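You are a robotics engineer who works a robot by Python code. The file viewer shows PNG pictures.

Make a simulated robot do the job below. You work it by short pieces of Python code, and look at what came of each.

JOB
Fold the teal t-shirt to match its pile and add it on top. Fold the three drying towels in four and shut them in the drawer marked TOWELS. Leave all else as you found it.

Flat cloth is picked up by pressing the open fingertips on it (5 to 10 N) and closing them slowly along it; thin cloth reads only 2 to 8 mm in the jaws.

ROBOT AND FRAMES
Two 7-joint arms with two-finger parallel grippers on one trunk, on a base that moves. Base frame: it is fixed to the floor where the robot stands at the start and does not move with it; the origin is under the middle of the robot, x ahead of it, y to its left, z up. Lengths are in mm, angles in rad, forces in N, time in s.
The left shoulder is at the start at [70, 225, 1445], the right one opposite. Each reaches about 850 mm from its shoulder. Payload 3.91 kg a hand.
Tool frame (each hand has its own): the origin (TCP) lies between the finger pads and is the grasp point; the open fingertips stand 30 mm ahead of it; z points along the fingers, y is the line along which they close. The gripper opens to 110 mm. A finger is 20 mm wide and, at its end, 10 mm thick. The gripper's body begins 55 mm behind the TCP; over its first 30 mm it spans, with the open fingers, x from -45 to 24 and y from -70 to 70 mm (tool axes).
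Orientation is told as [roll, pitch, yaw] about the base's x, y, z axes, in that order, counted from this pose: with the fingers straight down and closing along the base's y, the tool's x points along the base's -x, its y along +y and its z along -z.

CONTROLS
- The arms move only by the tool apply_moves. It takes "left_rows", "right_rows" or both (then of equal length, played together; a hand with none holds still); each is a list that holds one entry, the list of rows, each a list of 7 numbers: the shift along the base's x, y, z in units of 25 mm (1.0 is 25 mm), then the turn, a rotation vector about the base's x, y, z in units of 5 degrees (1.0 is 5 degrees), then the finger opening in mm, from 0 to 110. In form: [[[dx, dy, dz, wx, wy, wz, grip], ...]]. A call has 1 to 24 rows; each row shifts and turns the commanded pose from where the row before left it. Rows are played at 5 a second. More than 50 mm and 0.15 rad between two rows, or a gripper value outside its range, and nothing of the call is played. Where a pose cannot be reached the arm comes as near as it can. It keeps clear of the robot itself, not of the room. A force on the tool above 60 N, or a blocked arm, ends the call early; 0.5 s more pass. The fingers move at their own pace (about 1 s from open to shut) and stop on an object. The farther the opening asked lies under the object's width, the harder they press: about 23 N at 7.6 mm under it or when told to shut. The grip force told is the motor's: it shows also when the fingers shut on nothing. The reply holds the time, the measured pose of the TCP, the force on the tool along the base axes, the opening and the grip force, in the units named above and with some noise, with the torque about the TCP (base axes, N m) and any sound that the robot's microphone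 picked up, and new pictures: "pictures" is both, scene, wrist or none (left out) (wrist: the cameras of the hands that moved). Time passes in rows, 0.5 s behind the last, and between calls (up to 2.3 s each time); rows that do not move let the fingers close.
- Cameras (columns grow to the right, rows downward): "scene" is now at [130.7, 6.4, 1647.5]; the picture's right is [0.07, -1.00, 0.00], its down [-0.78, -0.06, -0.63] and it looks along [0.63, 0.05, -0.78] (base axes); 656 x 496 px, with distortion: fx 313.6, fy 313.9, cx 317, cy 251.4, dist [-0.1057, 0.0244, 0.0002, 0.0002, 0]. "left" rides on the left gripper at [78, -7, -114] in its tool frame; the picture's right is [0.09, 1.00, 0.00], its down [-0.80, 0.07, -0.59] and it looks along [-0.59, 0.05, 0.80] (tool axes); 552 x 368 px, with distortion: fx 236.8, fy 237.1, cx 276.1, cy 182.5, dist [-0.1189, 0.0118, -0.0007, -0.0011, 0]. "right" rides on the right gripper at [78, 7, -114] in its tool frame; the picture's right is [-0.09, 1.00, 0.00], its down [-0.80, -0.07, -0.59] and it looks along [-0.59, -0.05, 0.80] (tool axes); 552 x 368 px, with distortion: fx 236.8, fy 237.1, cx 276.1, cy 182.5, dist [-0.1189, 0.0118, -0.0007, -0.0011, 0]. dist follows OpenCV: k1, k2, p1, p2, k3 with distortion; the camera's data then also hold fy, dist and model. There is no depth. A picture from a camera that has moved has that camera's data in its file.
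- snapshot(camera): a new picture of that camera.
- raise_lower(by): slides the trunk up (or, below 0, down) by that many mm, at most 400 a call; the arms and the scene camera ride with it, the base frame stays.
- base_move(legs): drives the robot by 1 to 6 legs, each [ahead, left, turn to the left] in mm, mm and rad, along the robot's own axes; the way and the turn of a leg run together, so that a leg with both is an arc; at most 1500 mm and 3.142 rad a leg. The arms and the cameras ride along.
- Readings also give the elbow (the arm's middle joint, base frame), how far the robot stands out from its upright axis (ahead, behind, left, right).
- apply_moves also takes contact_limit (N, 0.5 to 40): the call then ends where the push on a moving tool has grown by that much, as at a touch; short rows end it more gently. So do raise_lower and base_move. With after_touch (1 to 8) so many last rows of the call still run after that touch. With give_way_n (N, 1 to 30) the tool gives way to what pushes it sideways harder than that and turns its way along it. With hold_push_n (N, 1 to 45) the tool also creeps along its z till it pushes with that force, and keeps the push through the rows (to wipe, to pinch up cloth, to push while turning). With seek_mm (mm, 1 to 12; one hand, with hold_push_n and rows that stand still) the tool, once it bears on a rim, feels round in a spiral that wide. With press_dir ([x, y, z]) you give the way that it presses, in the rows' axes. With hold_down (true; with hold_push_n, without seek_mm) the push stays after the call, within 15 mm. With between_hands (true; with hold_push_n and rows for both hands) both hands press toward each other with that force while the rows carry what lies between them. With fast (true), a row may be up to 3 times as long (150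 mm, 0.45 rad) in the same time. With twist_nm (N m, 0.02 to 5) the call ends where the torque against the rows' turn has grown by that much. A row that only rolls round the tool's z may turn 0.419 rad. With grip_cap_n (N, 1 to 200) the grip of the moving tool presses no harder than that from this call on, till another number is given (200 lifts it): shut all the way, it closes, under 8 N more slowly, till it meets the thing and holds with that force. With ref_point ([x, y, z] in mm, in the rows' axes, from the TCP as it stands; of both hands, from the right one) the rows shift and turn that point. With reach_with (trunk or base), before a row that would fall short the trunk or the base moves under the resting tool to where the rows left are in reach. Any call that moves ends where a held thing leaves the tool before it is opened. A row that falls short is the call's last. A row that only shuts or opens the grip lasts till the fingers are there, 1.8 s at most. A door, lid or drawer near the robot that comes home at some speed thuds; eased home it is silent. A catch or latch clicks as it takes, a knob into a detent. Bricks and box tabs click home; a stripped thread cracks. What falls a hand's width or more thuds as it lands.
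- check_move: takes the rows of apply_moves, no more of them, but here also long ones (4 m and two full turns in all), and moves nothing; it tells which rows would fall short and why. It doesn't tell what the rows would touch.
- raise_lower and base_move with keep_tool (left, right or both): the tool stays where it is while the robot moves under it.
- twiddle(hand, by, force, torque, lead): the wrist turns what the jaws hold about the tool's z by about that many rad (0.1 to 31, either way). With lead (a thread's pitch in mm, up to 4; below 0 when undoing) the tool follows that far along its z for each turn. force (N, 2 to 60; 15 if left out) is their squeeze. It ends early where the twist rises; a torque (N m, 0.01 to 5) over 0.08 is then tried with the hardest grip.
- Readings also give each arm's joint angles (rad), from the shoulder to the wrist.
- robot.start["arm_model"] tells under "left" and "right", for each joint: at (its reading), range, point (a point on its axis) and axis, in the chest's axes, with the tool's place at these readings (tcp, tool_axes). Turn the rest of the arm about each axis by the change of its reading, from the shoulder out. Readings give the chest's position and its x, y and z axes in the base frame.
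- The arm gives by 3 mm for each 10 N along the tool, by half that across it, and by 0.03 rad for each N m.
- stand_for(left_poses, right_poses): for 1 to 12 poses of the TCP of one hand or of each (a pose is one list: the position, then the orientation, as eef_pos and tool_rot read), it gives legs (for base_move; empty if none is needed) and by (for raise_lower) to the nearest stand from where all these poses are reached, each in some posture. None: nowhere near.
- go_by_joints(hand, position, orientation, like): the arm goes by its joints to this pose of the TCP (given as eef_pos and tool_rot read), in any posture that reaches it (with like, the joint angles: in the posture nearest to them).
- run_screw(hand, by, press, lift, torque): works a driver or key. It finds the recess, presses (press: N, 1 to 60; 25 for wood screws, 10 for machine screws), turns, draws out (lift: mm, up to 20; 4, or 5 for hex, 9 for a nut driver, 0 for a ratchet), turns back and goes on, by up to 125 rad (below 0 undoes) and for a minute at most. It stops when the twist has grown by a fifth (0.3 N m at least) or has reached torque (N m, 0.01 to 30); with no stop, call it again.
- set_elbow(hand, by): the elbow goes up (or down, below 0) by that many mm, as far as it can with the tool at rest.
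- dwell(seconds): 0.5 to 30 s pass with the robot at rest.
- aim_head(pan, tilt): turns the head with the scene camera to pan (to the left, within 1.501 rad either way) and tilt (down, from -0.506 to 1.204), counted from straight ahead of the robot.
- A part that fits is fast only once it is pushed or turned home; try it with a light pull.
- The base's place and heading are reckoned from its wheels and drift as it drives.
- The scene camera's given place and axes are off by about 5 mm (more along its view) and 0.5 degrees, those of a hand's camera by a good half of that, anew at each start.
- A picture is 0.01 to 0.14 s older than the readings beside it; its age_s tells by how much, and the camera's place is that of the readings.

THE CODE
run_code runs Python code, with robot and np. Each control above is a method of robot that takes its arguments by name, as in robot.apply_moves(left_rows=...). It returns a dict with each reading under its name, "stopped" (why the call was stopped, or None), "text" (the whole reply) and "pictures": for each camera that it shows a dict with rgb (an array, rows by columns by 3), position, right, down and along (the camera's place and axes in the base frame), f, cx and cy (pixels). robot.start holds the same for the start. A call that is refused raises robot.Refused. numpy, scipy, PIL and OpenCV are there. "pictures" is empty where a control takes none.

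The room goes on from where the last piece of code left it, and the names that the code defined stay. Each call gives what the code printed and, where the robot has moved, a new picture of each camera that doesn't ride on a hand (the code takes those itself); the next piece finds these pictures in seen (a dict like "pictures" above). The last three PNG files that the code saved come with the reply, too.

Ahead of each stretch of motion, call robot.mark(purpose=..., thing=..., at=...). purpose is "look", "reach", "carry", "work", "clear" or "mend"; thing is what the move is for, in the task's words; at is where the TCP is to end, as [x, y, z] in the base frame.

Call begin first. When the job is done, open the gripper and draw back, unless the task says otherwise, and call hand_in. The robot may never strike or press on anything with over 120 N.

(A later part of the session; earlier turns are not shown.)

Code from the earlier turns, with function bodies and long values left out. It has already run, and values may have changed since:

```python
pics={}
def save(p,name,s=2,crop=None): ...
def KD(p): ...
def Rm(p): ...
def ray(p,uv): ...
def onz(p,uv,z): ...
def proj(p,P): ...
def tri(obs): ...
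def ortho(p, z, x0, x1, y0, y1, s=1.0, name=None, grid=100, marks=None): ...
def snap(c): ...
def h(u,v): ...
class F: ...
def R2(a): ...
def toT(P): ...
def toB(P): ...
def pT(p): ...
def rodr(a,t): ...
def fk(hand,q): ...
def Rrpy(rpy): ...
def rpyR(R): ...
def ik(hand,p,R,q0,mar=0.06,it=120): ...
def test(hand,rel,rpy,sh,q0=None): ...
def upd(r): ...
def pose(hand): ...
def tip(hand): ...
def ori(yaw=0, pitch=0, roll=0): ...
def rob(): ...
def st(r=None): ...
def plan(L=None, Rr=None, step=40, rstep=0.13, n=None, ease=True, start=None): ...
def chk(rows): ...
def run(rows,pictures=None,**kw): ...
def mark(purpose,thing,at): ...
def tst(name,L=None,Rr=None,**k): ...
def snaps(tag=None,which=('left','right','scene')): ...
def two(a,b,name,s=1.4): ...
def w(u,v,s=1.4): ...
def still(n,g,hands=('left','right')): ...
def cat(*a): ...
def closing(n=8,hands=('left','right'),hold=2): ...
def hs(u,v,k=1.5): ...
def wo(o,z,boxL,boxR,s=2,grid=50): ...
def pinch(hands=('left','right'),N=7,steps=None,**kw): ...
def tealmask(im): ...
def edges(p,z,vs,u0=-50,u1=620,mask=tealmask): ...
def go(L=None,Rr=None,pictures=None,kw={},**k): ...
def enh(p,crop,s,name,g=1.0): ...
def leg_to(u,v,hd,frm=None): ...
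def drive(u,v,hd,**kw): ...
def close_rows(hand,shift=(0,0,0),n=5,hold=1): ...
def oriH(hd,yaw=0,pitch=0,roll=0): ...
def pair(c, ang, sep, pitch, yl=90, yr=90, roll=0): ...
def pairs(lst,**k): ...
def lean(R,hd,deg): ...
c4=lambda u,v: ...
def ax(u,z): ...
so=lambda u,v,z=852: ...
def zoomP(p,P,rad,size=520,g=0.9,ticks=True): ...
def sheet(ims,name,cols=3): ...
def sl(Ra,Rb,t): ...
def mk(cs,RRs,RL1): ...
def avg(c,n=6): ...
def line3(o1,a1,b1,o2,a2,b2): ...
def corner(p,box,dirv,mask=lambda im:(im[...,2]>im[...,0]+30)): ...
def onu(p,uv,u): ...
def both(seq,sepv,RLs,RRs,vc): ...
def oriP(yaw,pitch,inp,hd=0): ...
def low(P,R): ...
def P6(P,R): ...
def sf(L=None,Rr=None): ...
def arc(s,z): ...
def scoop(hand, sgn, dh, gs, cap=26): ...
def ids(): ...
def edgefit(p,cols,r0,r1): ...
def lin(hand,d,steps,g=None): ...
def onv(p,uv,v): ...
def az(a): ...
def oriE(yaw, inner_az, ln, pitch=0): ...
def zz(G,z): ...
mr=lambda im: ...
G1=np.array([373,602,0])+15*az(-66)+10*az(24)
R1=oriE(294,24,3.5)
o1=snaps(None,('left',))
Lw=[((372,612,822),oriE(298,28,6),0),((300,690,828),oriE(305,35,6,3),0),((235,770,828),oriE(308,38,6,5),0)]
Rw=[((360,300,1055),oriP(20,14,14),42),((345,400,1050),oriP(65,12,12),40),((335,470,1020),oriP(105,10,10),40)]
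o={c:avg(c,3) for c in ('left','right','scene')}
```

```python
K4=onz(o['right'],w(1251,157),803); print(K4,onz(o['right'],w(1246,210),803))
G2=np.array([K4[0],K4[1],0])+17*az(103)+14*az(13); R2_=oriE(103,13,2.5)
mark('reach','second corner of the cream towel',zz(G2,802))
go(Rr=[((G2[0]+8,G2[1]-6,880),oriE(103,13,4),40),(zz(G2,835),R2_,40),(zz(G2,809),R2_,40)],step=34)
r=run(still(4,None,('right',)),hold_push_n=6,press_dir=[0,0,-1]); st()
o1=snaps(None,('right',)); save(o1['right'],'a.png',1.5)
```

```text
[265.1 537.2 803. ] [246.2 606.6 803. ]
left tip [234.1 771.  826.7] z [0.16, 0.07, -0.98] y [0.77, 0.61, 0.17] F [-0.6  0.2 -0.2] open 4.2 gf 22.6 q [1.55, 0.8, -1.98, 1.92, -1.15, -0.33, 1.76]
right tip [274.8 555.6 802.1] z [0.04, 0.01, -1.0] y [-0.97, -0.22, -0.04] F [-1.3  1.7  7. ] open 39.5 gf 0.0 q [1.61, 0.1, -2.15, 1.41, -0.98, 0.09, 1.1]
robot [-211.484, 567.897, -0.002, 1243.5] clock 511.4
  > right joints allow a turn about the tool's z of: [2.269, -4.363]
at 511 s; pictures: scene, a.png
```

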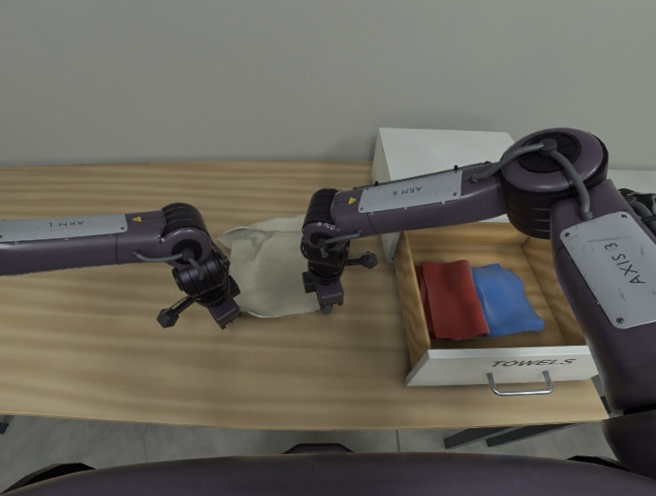

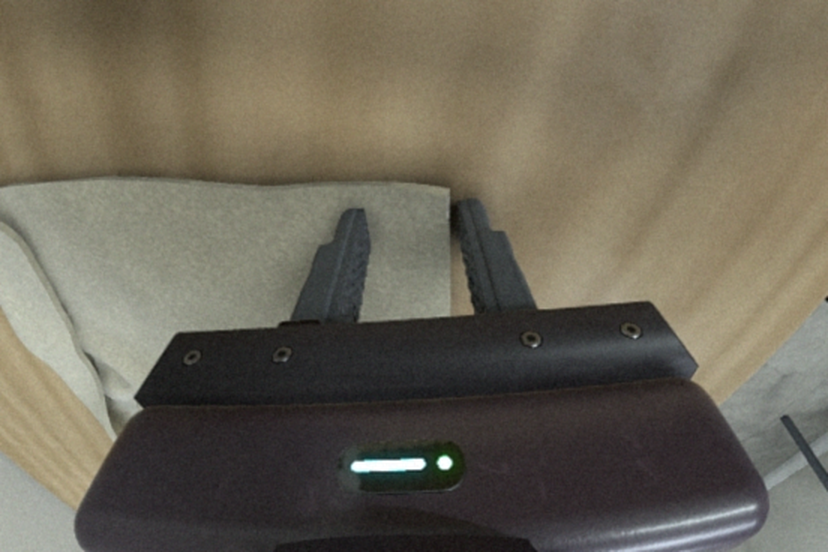

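```python
r=run(scoop('right',-1,2.8,[33,26,20,14,0,0],8),hold_push_n=6,press_dir=[0,0,-1]); print(r['right_opening'],r['right_grip_force'])
assert r['right_opening']>2.5
mark('work','spread the cream towel by two corners',(165,665,1188))
upd(robot.raise_lower(by=140)); st()
Lw=[];Rw=[]
for c,hdg,sep,pt,yl,yr in [((245,666,1030),9,228,12,292,100),((205,665,1120),3,231,20,278,94),((165,665,1186),0,232,24,270,90)]:
    d=az(hdg+90)*sep/2
    Lw.append((np.array(c)+d,ori(yl,pt,-6),0)); Rw.append((np.array(c)-d,ori(yr,pt,6),0))
go(Lw,Rw,step=30)
o=snaps('f4'); st(); two(o['left'],o['right'],'a.png'); enh(o['scene'],(140,190,360,390),5,'b.png',1.0)
```

```text
4.6 23.1
left tip [235.6 771.1 965.1] z [0.16, 0.06, -0.98] y [0.77, 0.61, 0.17] F [-1.3  0.1  0.6] open 4.2 gf 23.0 q [1.57, 0.79, -2.0, 1.92, -1.14, -0.32, 1.76]
right tip [288.4 558.9 938.2] z [0.12, 0.02, -0.99] y [-0.97, -0.22, -0.12] F [-0.6  1.6 -1. ] open 4.2 gf 23.5 q [1.61, 0.11, -2.15, 1.43, -0.95, 0.01, 1.12]
robot [-211.47, 567.996, -0.002, 1382.4] clock 515.2
Traceback (most recent call last):
  File "code195", line 9, in <module>
    go(Lw,Rw,step=30)
    ~~^^^^^^^^^^^^^^^
  File "code36", line 4, in go
    if 'every row is in reach' not in t: raise RuntimeError('not run: '+t)
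                                         ^^^^^^^^^^^^^^^^^^^^^^^^^^^^^^^^^
RuntimeError: not run: left hand would fall short: row 10, 11 (row 10: joint 4, 5 at its end (1 is at the shoulder); short by 14.0 mm and 0.035 rad; the last pose is in reach with the trunk moved by -100.0 mm; with reach_with the robot looks for a place from which the rows are in reach)
at 515 s; pictures: scene
```

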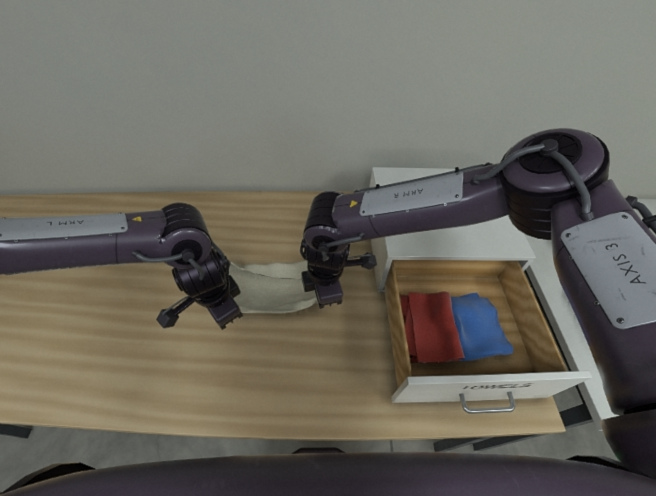

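```python
for uu,pt in [(190,14),(205,16),(220,18)]:
    Lw=[];Rw=[]
    for c,hdg,sep,p_,yl,yr in [((248,666,1030),9,228,8,292,100),(((248+uu)/2,665,1120),3,231,pt-3,278,94),((uu,665,1186),0,232,pt,270,90)]:
        d=az(hdg+90)*sep/2
        Lw.append((np.array(c)+d,ori(yl,p_,-8),0)); Rw.append((np.array(c)-d,ori(yr,p_,8),0))
    rows=plan(Lw,Rw,step=30); t=chk(rows); print(uu,pt,t)
    if 'every row' in t: break
go(Lw,Rw,step=30)
o=snaps('f4'); st(); two(o['left'],o['right'],'a.png'); enh(o['scene'],(140,190,360,390),5,'b.png',1.0)
```

```text
190 14 every row is in reach
left tip [ 188.9  781.6 1186.7] z [0.24, -0.13, -0.96] y [0.97, 0.04, 0.24] F [-0.4 -2.7 -0.6] open 4.2 gf 23.1 q [2.24, 1.2, -1.93, 2.37, -1.36, 0.18, 1.21]
right tip [ 189.6  549.6 1187.2] z [0.24, 0.14, -0.96] y [-0.97, 0.03, -0.24] F [ 0.7  3.6 -2.1] open 4.2 gf 23.0 q [2.11, 0.46, -1.78, 2.17, -1.22, 0.16, 1.75]
robot [-211.583, 567.911, -0.002, 1382.3] clock 518.1
  > left joints allow a turn about the tool's z of: [4.189, -1.745]
  > right joints allow a turn about the tool's z of: [1.222, -4.887]
at 518 s; pictures: scene, a.png, b.png
```

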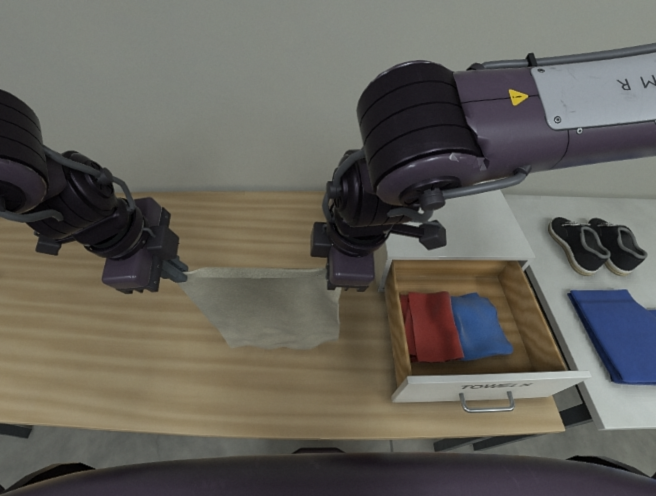

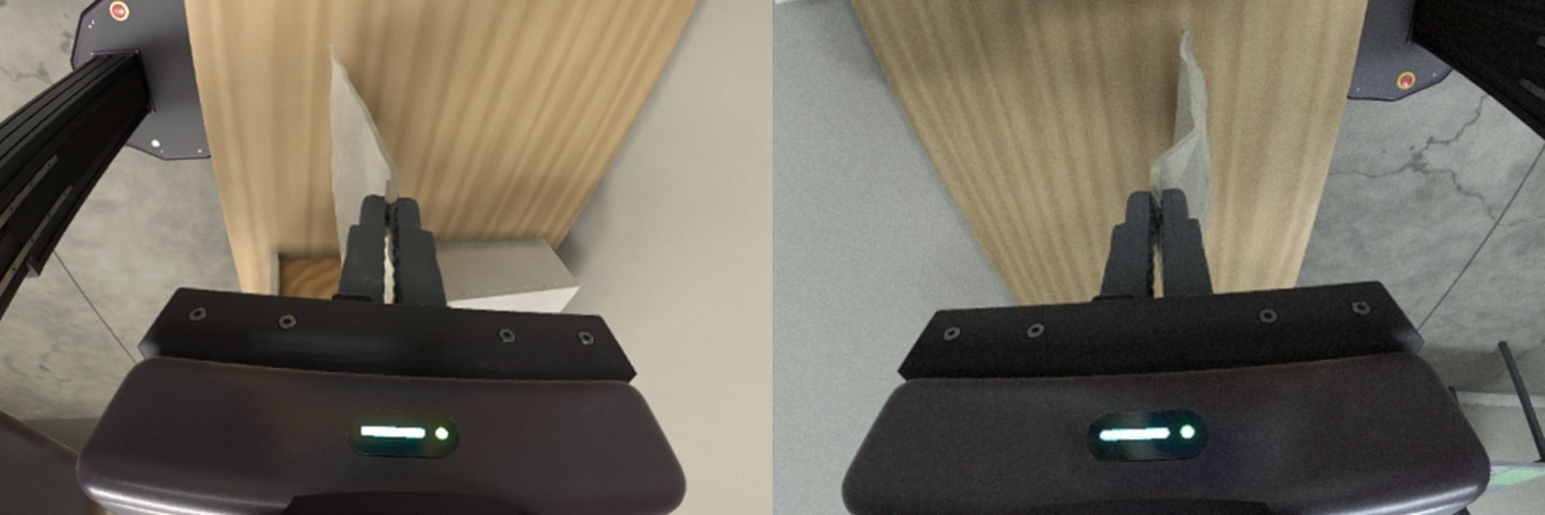

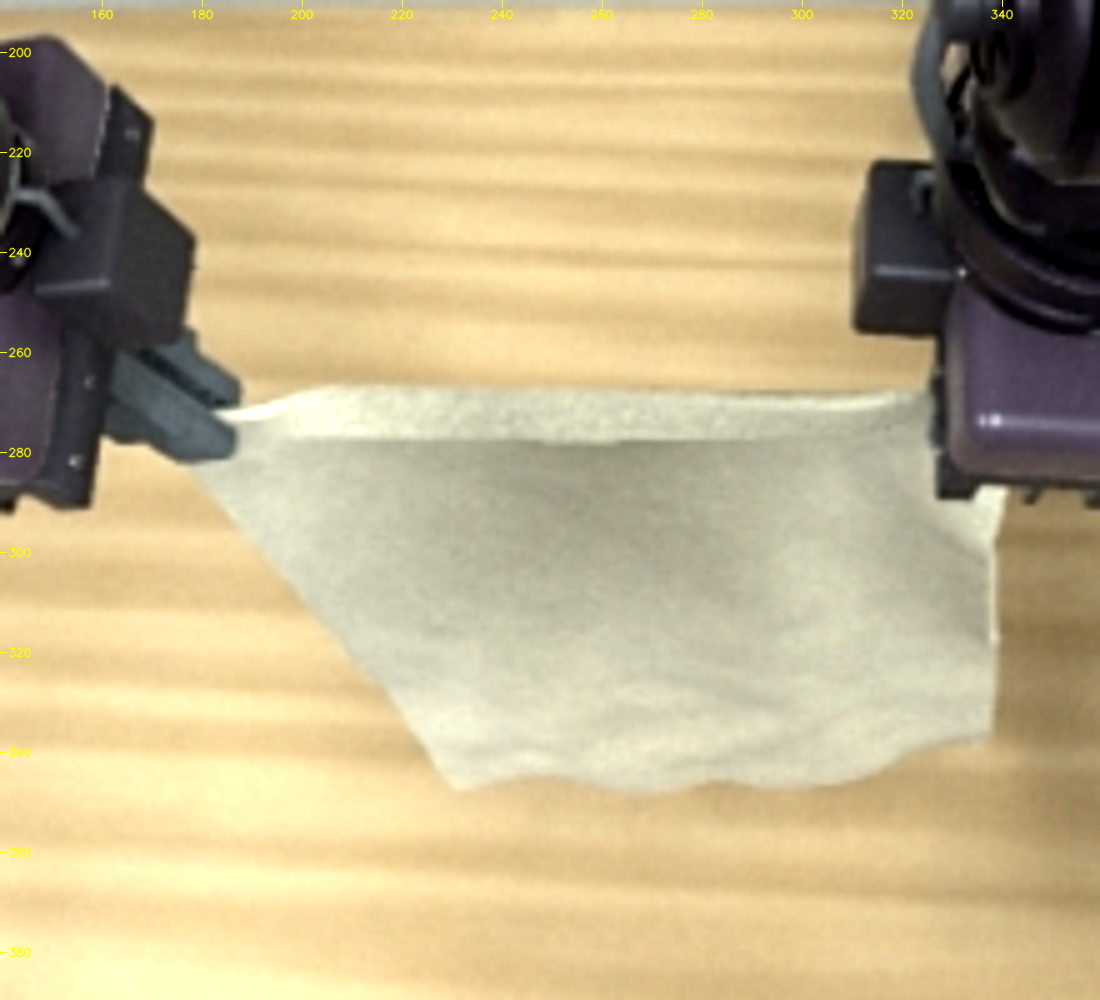

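```python
seq=[(200,1157),(255,1122),(350,1050),(468,955)]; ps=[14,16,18,24]
Lw,Rw=both(seq,232,[oriP(270,p,-7) for p in ps],[oriP(90,p,7) for p in ps],668)
mark('work','fold the cream towel in half',(468,668,955))
go(Lw,Rw,step=28)
o={c:avg(c,3) for c in ('left','right','scene')}; pics['f5']=o; st()
two(o['left'],o['right'],'a.png'); ortho(o['scene'],802,100,550,430,910,2,'b.png',50)
```

```text
left tip [468.3 782.9 955.7] z [0.41, -0.12, -0.9] y [0.91, -0.0, 0.41] F [-0.3 -0.7 -0.4] open 4.2 gf 23.0 q [1.56, 0.55, -2.16, 1.18, -0.61, 0.02, 0.72]
right tip [466.4 551.8 954.4] z [0.4, 0.12, -0.91] y [-0.91, -0.0, -0.41] F [ 1.9  2.6 -0.4] open 4.2 gf 23.4 q [1.54, 0.04, -2.2, 0.96, -0.69, 0.02, 1.04]
robot [-211.47, 567.996, -0.002, 1383.1] clock 522.8
  > left joints allow a turn about the tool's z of: [4.014, -5.236]
  > right joints allow a turn about the tool's z of: [4.363, -4.363]
at 523 s; pictures: scene, a.png, b.png
```

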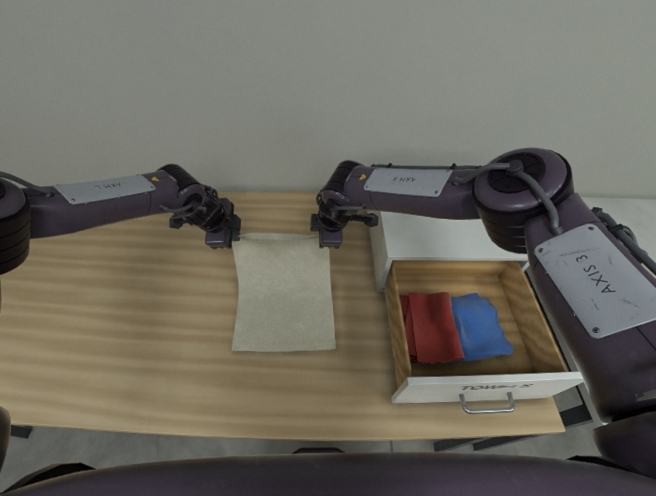

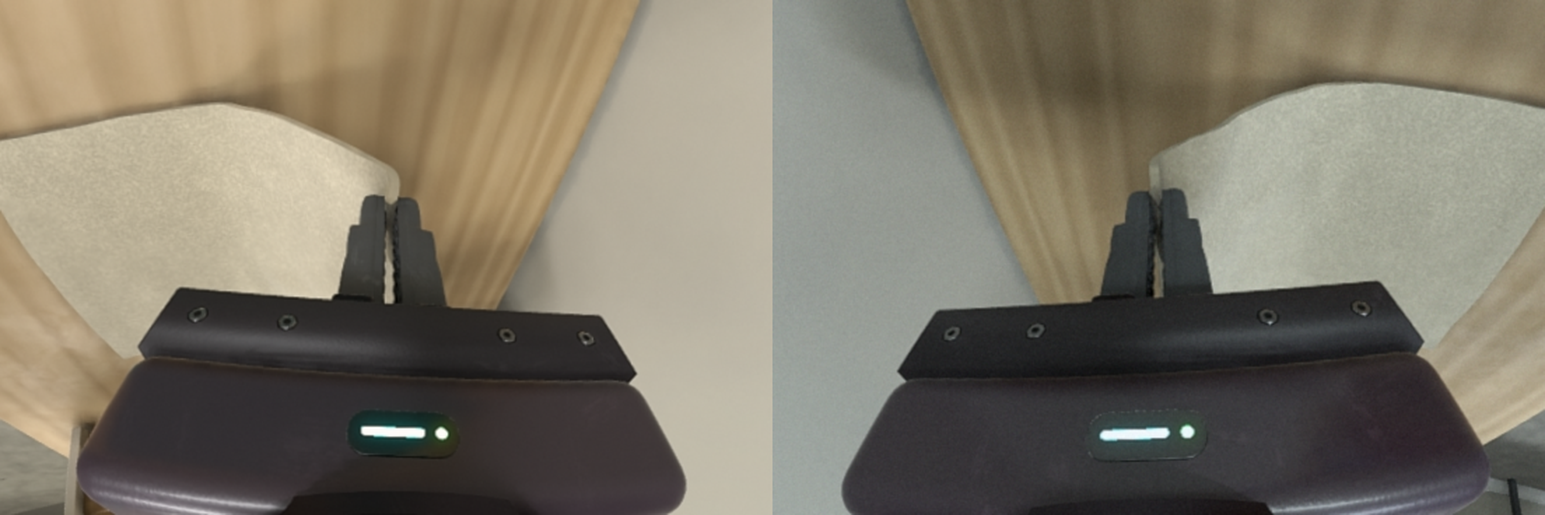

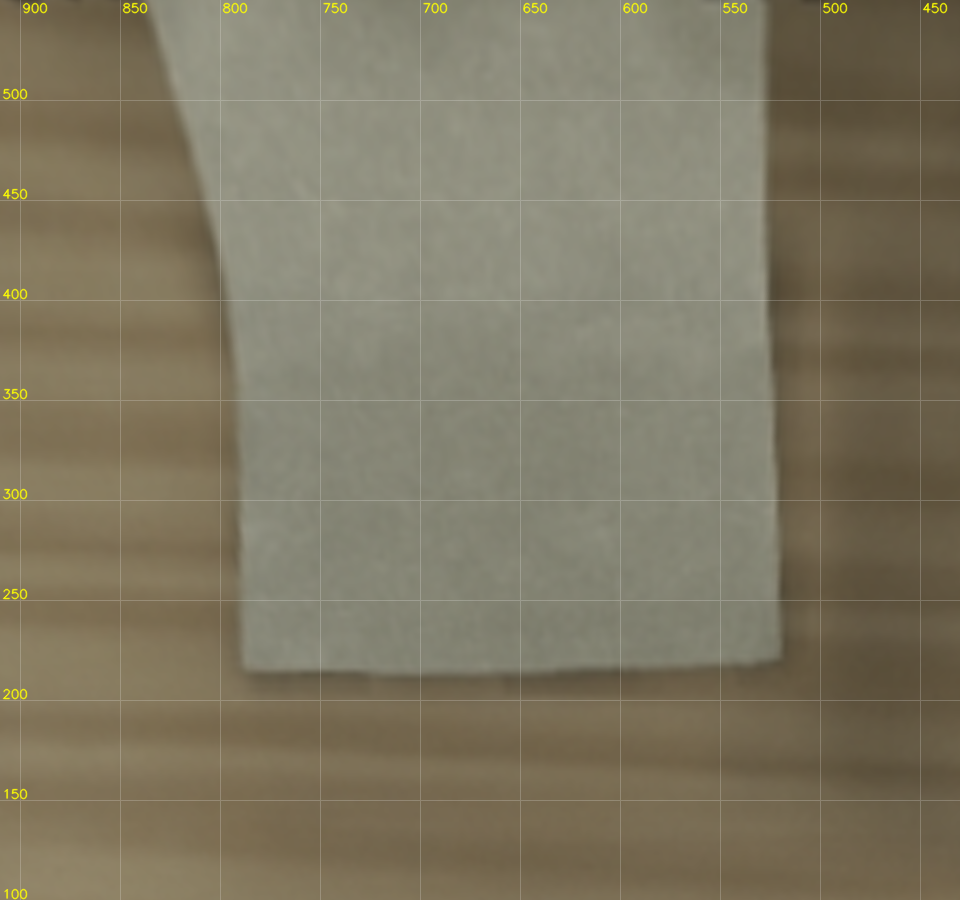

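```python
print(onz(o['left'],w(122,358),802),onz(o['right'],w(1437,347),802))
ps=[26,31,35,36]
Lw=[((u,v,z),oriP(270,p,-7,1),0) for (u,v,z),p in zip([(410,781,948),(330,779,908),(264,777,854),(236,776,822)],ps)]
Rw=[((u,v,z),oriP(90,p,7,1),0) for (u,v,z),p in zip([(416,549,948),(338,547,908),(273,545,854),(246,544,822)],ps)]
go(Lw,Rw,step=25)
o=snaps('f6'); st()
two(o['left'],o['right'],'a.png'); ortho(o['scene'],806,130,480,430,910,2,'b.png',50)
```

```text
[216.7 520.7 802. ] [212.2 787.2 802. ]
left tip [235.4 775.9 822. ] z [0.58, -0.11, -0.81] y [0.81, 0.02, 0.58] F [-0.5 -1.5 -0.3] open 4.2 gf 22.6 q [1.05, 0.91, -2.2, 1.75, 0.17, -0.67, 0.28]
right tip [246.1 543.2 822.5] z [0.58, 0.13, -0.8] y [-0.81, -0.01, -0.59] F [3.4 4.1 0. ] open 4.2 gf 23.1 q [1.16, 0.32, -2.25, 1.58, -0.23, -0.89, 0.84]
robot [-211.47, 567.996, -0.002, 1383.4] clock 526.6
  > left joints allow a turn about the tool's z of: [3.491, -4.538]
  > right joints allow a turn about the tool's z of: [4.538, -4.363]
at 527 s; pictures: scene, a.png, b.png
```

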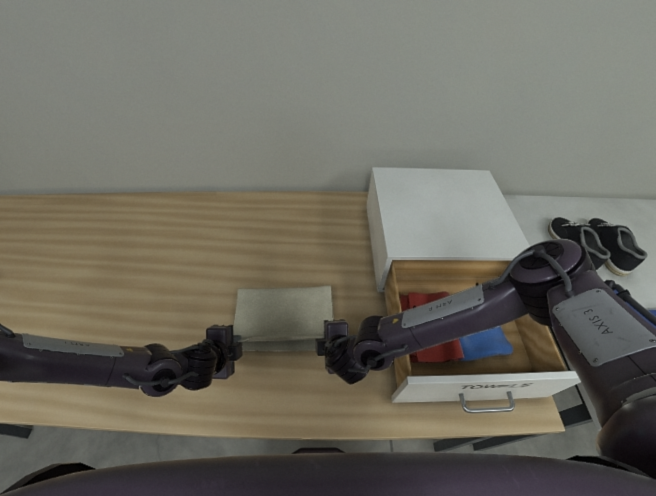

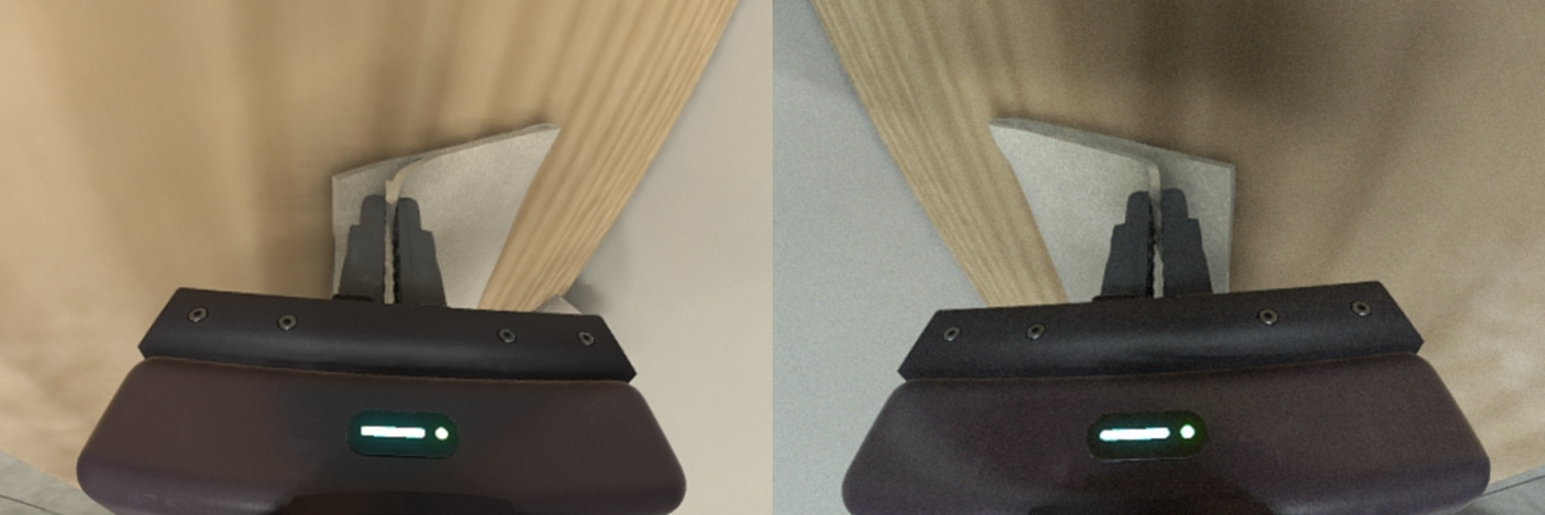

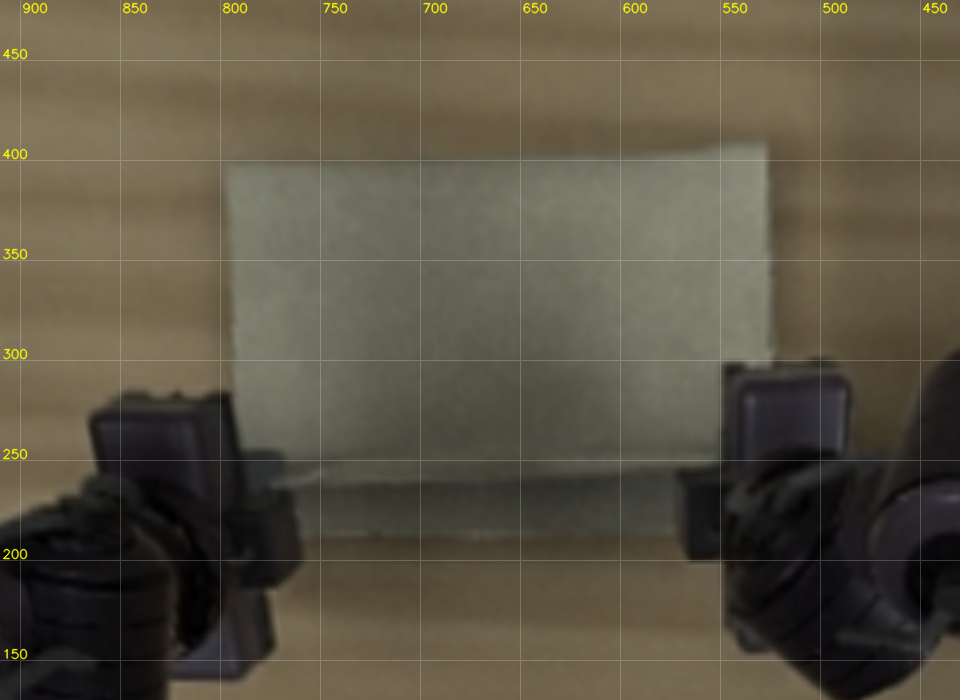

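```python
RL=pose('left')[1]; RR=pose('right')[1]
mark('clear','half-folded cream towel',(295,620,935))
rel={'left_rows':[[-0.16,0,-0.03,0,0,0,28.]],'right_rows':[[-0.16,0,-0.03,0,0,0,28.]]}
r=run({k:v+[[0,0,0,0,0,0,28.]] for k,v in rel.items()})
Lw=[((210,776,832),RL,30),((205,750,880),oriP(285,26,-4),34),((245,690,925),oriP(325,13,0),40),((292,625,930),oriP(360,5,2),42)]
Rw=[((220,544,832),RR,30),((205,540,895),oriP(82,28,8),34),((195,505,1000),oriP(55,22,12),40),((195,430,1075),oriP(25,20,15),46)]
go(Lw,Rw,step=36)
mark('reach','right edge of the cream towel',(310,540,803))
drive(-200,490,0.0)
o=snaps('f7'); two(o['left'],o['right'],'a.png'); ortho(o['scene'],806,130,480,430,910,2,'b.png',50); ortho(o['left'],806,130,480,430,910,2,'c.png',50)
```

```text
left tip [304.3 544.1 929.8] z [0.08, 0.04, -1.0] y [-0.0, 1.0, 0.04] F [-0.2  1.   0.6] open 41.0 gf 0.0 q [1.23, 0.3, -1.61, 1.33, -1.34, -0.37, 2.57]
right tip [ 208.4  348.8 1074.7] z [0.33, 0.26, -0.91] y [-0.48, 0.87, 0.07] F [ 1.3  2.6 -0.6] open 46.0 gf 0.1 q [1.19, 1.1, -1.31, 2.34, -1.24, -0.39, 2.19]
robot [-200.265, 489.502, -0.0, 1383.6] clock 534.2
at 534 s; pictures: scene, a.png, b.png, c.png
```

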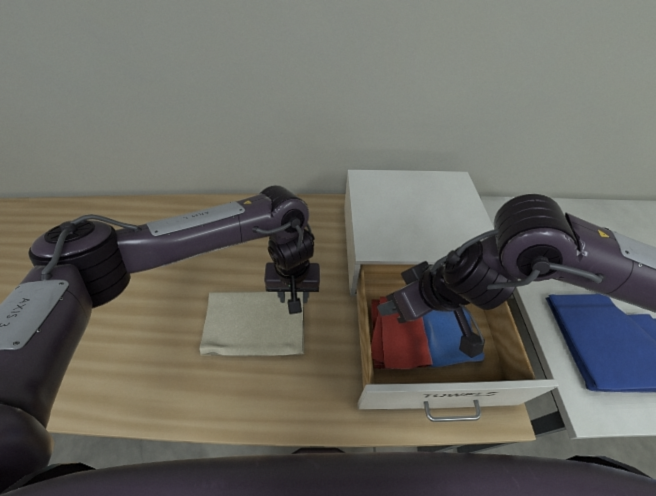

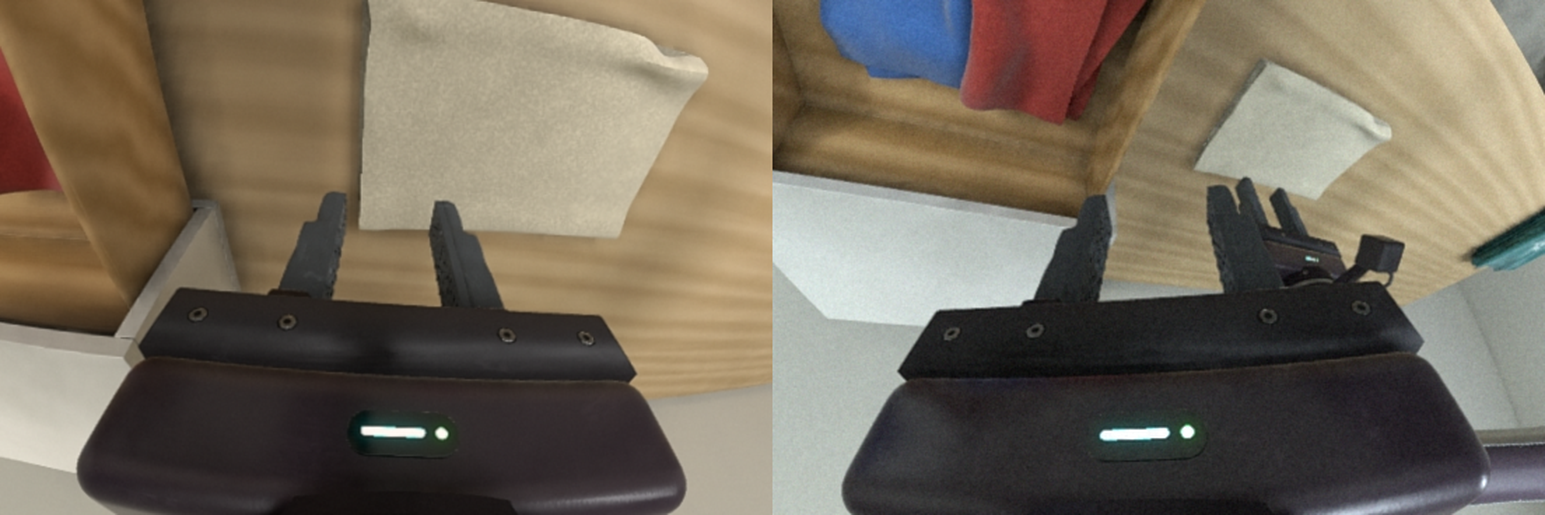

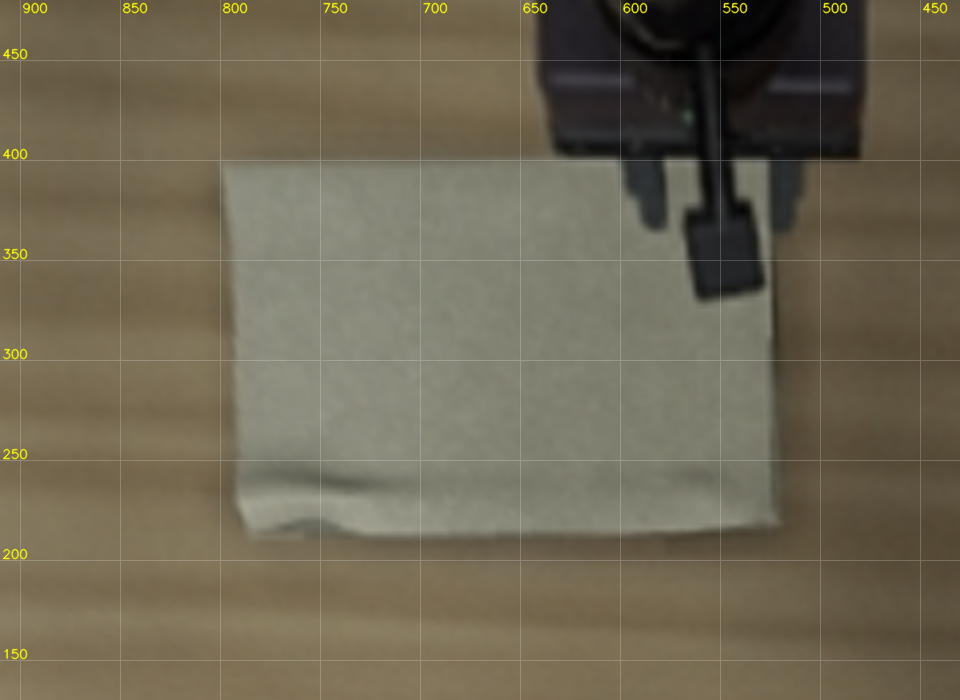

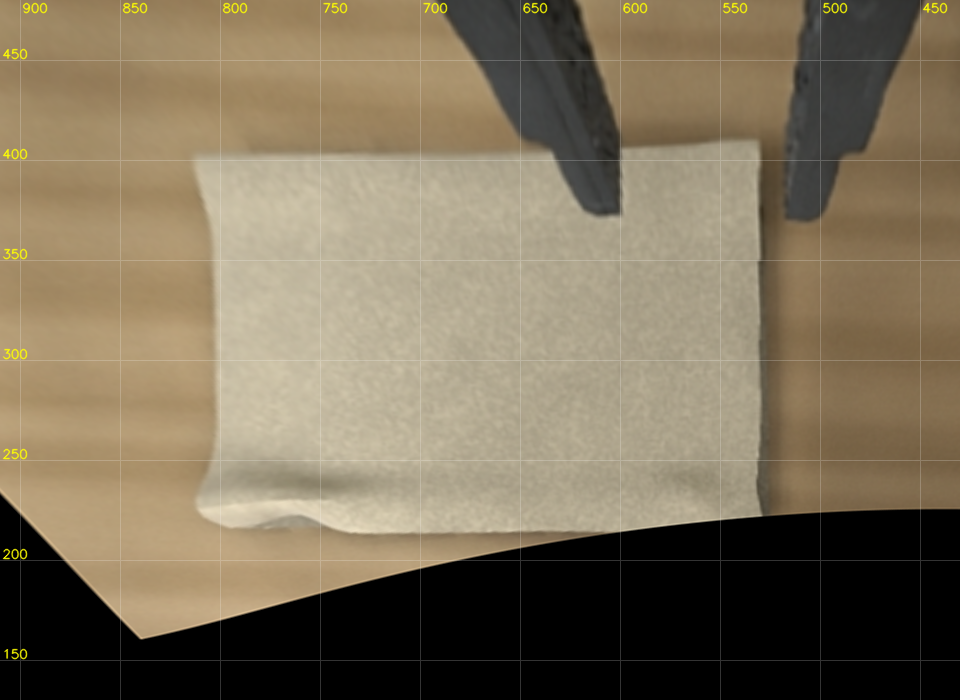

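```python
G=np.array([311,542,0.]); Rg=oriP(360,3,6,1)
tst('',[(zz(G,835),Rg,42),(zz(G,798),Rg,42),((311,558,802),oriP(360,3,14,1),42),((310,660,897),oriP(360,5,-10),42),((308,760,828),oriP(360,5,-42),42)])
go([(zz(G,840),Rg,42),(zz(G,811),Rg,42)],step=34)
r=run(still(4,None,('left',)),hold_push_n=6,press_dir=[0,0,-1]); st()
o1=snaps(None,('left',))
r=run(scoop('left',1,5.5,[35,28,21,14,0,0],14),hold_push_n=6,press_dir=[0,0,-1]); st()
o=snaps('f8',('left','right')); two(o1['left'],o['left'],'a.png')
```

```text
14 every row is in reach
left tip [310.8 543.2 808.1] z [0.05, 0.1, -0.99] y [-0.03, 0.99, 0.1] F [-0.   0.5  2.8] open 41.0 gf 0.0 q [1.06, 0.06, -1.71, 0.82, -1.12, -0.36, 2.33]
right tip [ 208.1  351.5 1075.5] z [0.33, 0.26, -0.91] y [-0.48, 0.87, 0.07] F [1.9 2.3 0.4] open 46.0 gf 0.0 q [1.19, 1.1, -1.31, 2.34, -1.24, -0.39, 2.19]
robot [-200.236, 489.7, -0.0, 1383.6] clock 537.3
  > left joints allow a turn about the tool's z of: [5.934, -2.793]
left tip [310.7 557.9 806.2] z [0.04, 0.25, -0.97] y [-0.02, 0.97, 0.25] F [-0.8 -0.8  6.9] open 5.3 gf 9.6 q [1.05, -0.06, -1.75, 0.63, -1.2, -0.41, 2.33]
right tip [ 207.5  351.3 1075.6] z [0.33, 0.26, -0.91] y [-0.48, 0.87, 0.07] F [1.2 2.  0.1] open 46.0 gf 0.0 q [1.19, 1.09, -1.31, 2.33, -1.24, -0.39, 2.19]
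robot [-200.335, 489.715, -0.0, 1383.7] clock 539.7
  > left joints allow a turn about the tool's z of: [5.76, -2.793]
at 540 s; pictures: scene, a.png
```

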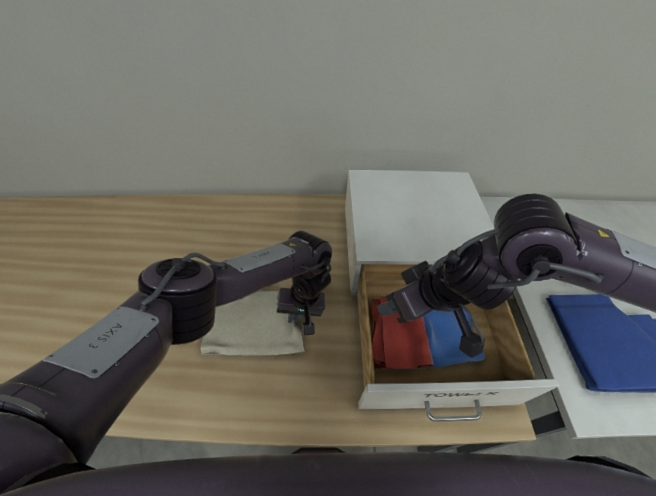

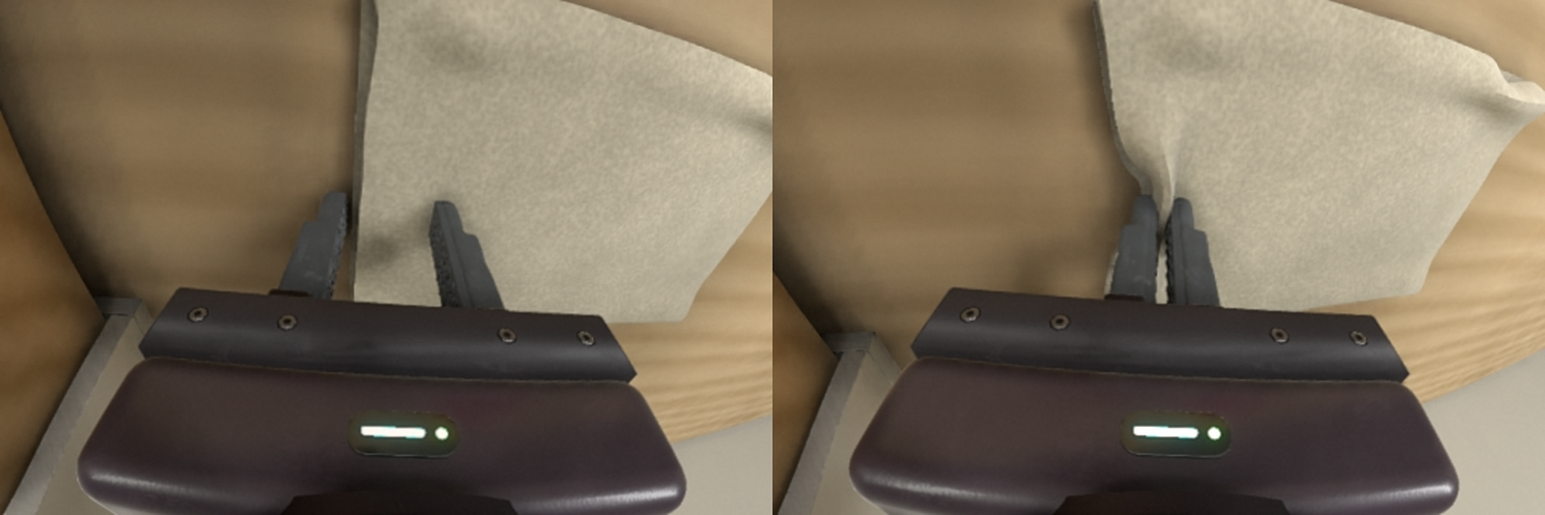

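```python
mark('work','fold the cream towel in four',(308,760,830))
go([((311,562,836),oriP(360,3,10,1),0)],step=15)
o={c:avg(c,3) for c in ('left','right','scene')}; st(); save(o['left'],'a.png',1.5); sheet([zoomP(o['right'],(311,570,815),130,700),zoomP(o['scene'],(311,570,815),130,700)],'b.png',2)
```

```text
left tip [310.  562.1 834.1] z [0.05, 0.17, -0.98] y [-0.02, 0.99, 0.17] F [ 0.3 -1.9 -0.8] open 4.6 gf 22.8 q [1.1, 0.1, -1.69, 0.9, -1.23, -0.42, 2.4]
right tip [ 208.1  351.5 1075.4] z [0.33, 0.26, -0.91] y [-0.48, 0.87, 0.07] F [ 1.5  1.2 -0.2] open 46.0 gf 0.0 q [1.19, 1.1, -1.31, 2.34, -1.24, -0.39, 2.19]
robot [-200.236, 489.7, -0.0, 1383.6] clock 541.5
  > left joints allow a turn about the tool's z of: [5.934, -3.142]
at 542 s; pictures: scene, a.png, b.png
```

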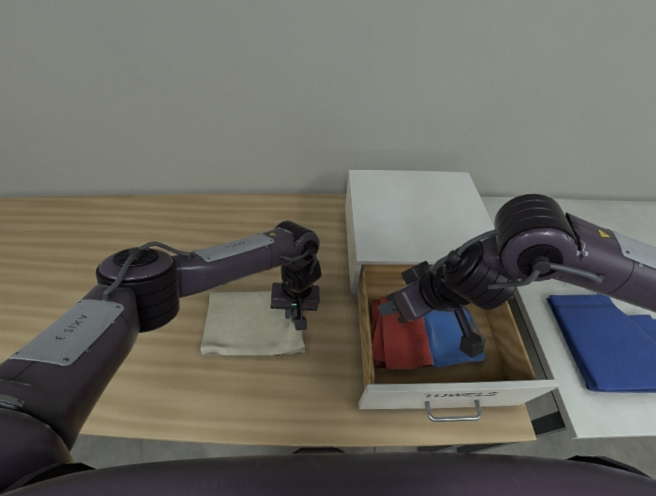

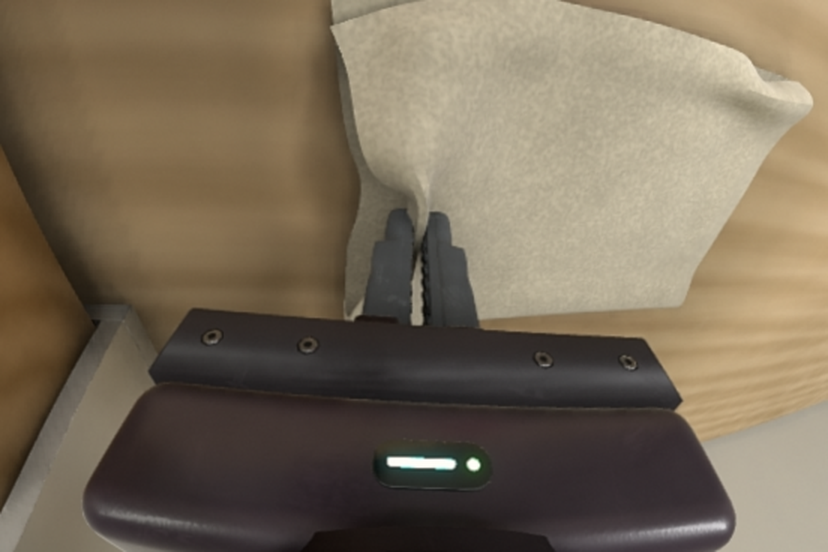

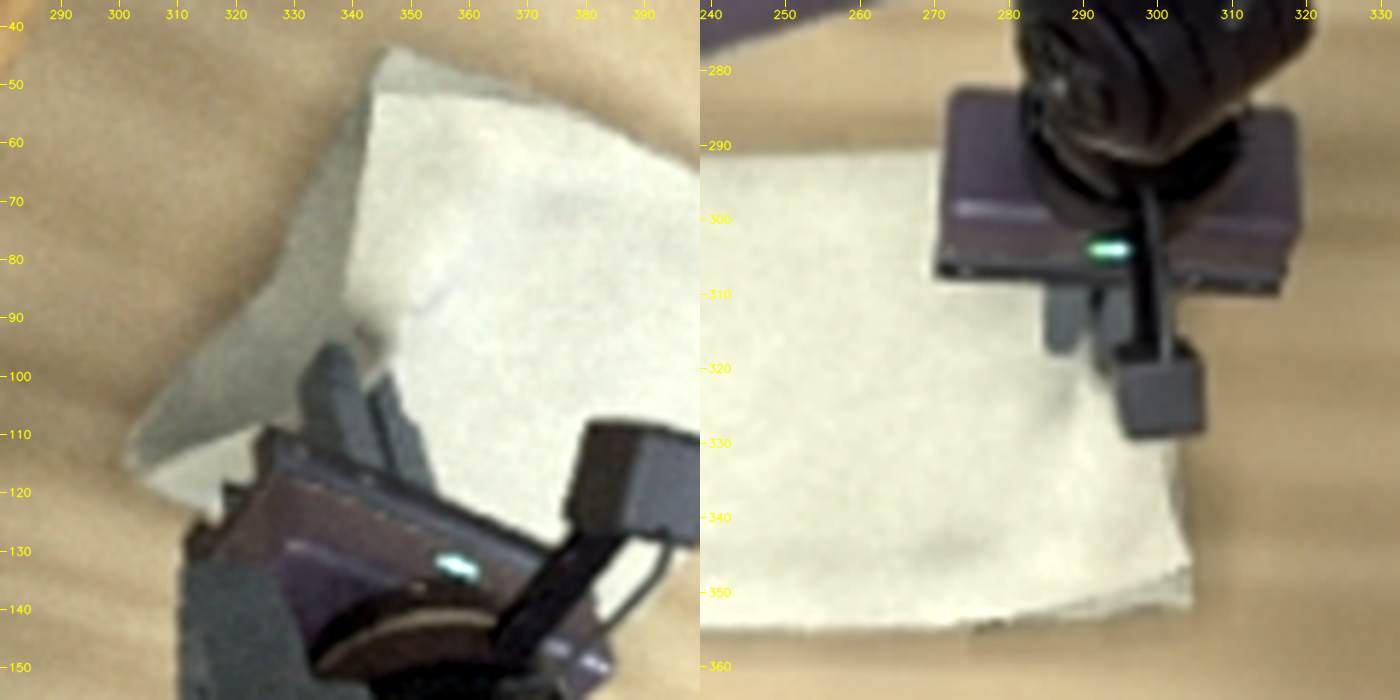

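```python
mark('mend','one ply missed at the cream towel edge',(311,543,805))
Rg=oriP(360,3,9,1)
go([((311,557,816),oriP(360,3,10,1),0)],step=15)
r=run({'left_rows':[[0,0,0,0,0,0,24.],[0,-0.3,0,0,0,0,44.],[0,-0.25,0,0,0,0,44.]]})
go([((311,543,809),Rg,44)],step=10)
r=run(still(6,None,('left',)),hold_push_n=7,press_dir=[0,0,-1]); st()
o={c:avg(c,3) for c in ('left','right')}; save(o['left'],'a.png',1.5); save(zoomP(o['right'],(311,570,815),130,700),'b.png',1)
```

```text
left tip [311.6 543.  805.4] z [0.06, 0.16, -0.99] y [-0.02, 0.99, 0.16] F [-0.2  0.   8.2] open 43.3 gf 0.0 q [1.04, -0.01, -1.71, 0.71, -1.15, -0.4, 2.31]
right tip [ 207.7  351.5 1075.6] z [0.33, 0.26, -0.91] y [-0.48, 0.87, 0.07] F [ 2.3  0.1 -1.8] open 46.0 gf 0.0 q [1.19, 1.1, -1.31, 2.33, -1.24, -0.39, 2.19]
robot [-200.335, 489.715, -0.0, 1383.7] clock 546.0
  > left joints allow a turn about the tool's z of: [5.934, -2.793]
at 546 s; pictures: scene, a.png, b.png
```

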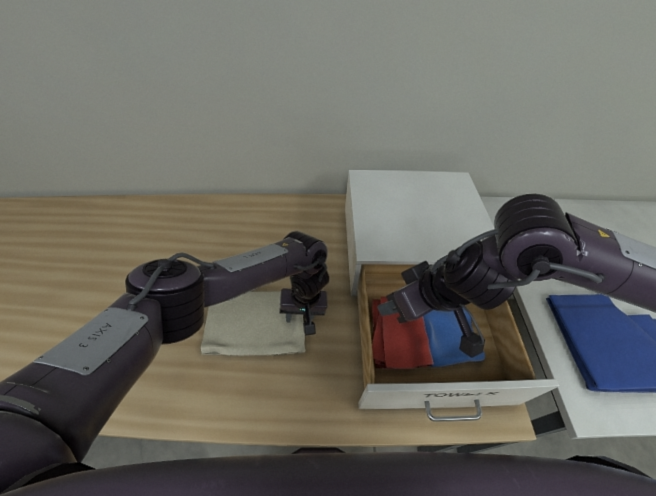

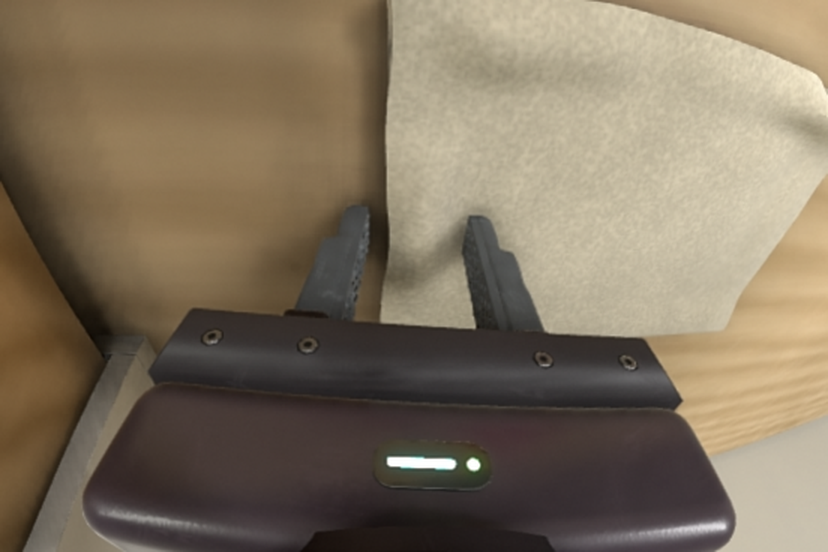

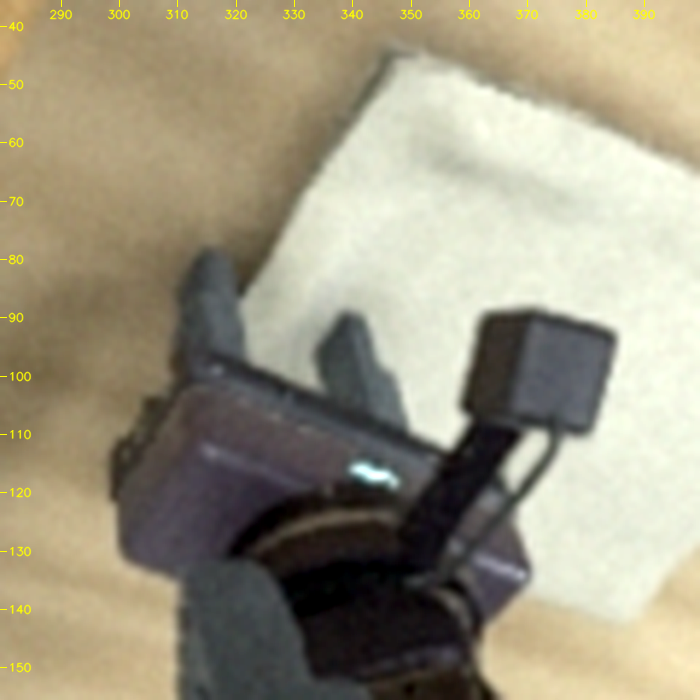

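```python
rows=scoop('left',1,8.4,[37,30,23,14,0,0],19); print(chk(rows))
r=run(rows,hold_push_n=7,press_dir=[0,0,-1]); st()
o=snaps('f9',('left','right')); save(o['left'],'a.png',1.5); save(zoomP(o['right'],(311,570,815),130,700),'b.png',1)
```

```text
every row is in reach
left tip [312.  558.3 805. ] z [0.05, 0.33, -0.94] y [-0.03, 0.94, 0.33] F [ 0.4 -3.4  7.2] open 7.2 gf 7.1 q [1.02, -0.19, -1.76, 0.42, -1.22, -0.45, 2.27]
right tip [ 207.5  351.1 1075.7] z [0.33, 0.26, -0.91] y [-0.48, 0.87, 0.07] F [ 2.1  2.3 -0.4] open 46.0 gf 0.0 q [1.19, 1.09, -1.31, 2.33, -1.24, -0.39, 2.19]
robot [-200.236, 489.7, -0.0, 1383.7] clock 552.4
  > left joints allow a turn about the tool's z of: [5.76, -2.793]
at 552 s; pictures: scene, a.png, b.png
```

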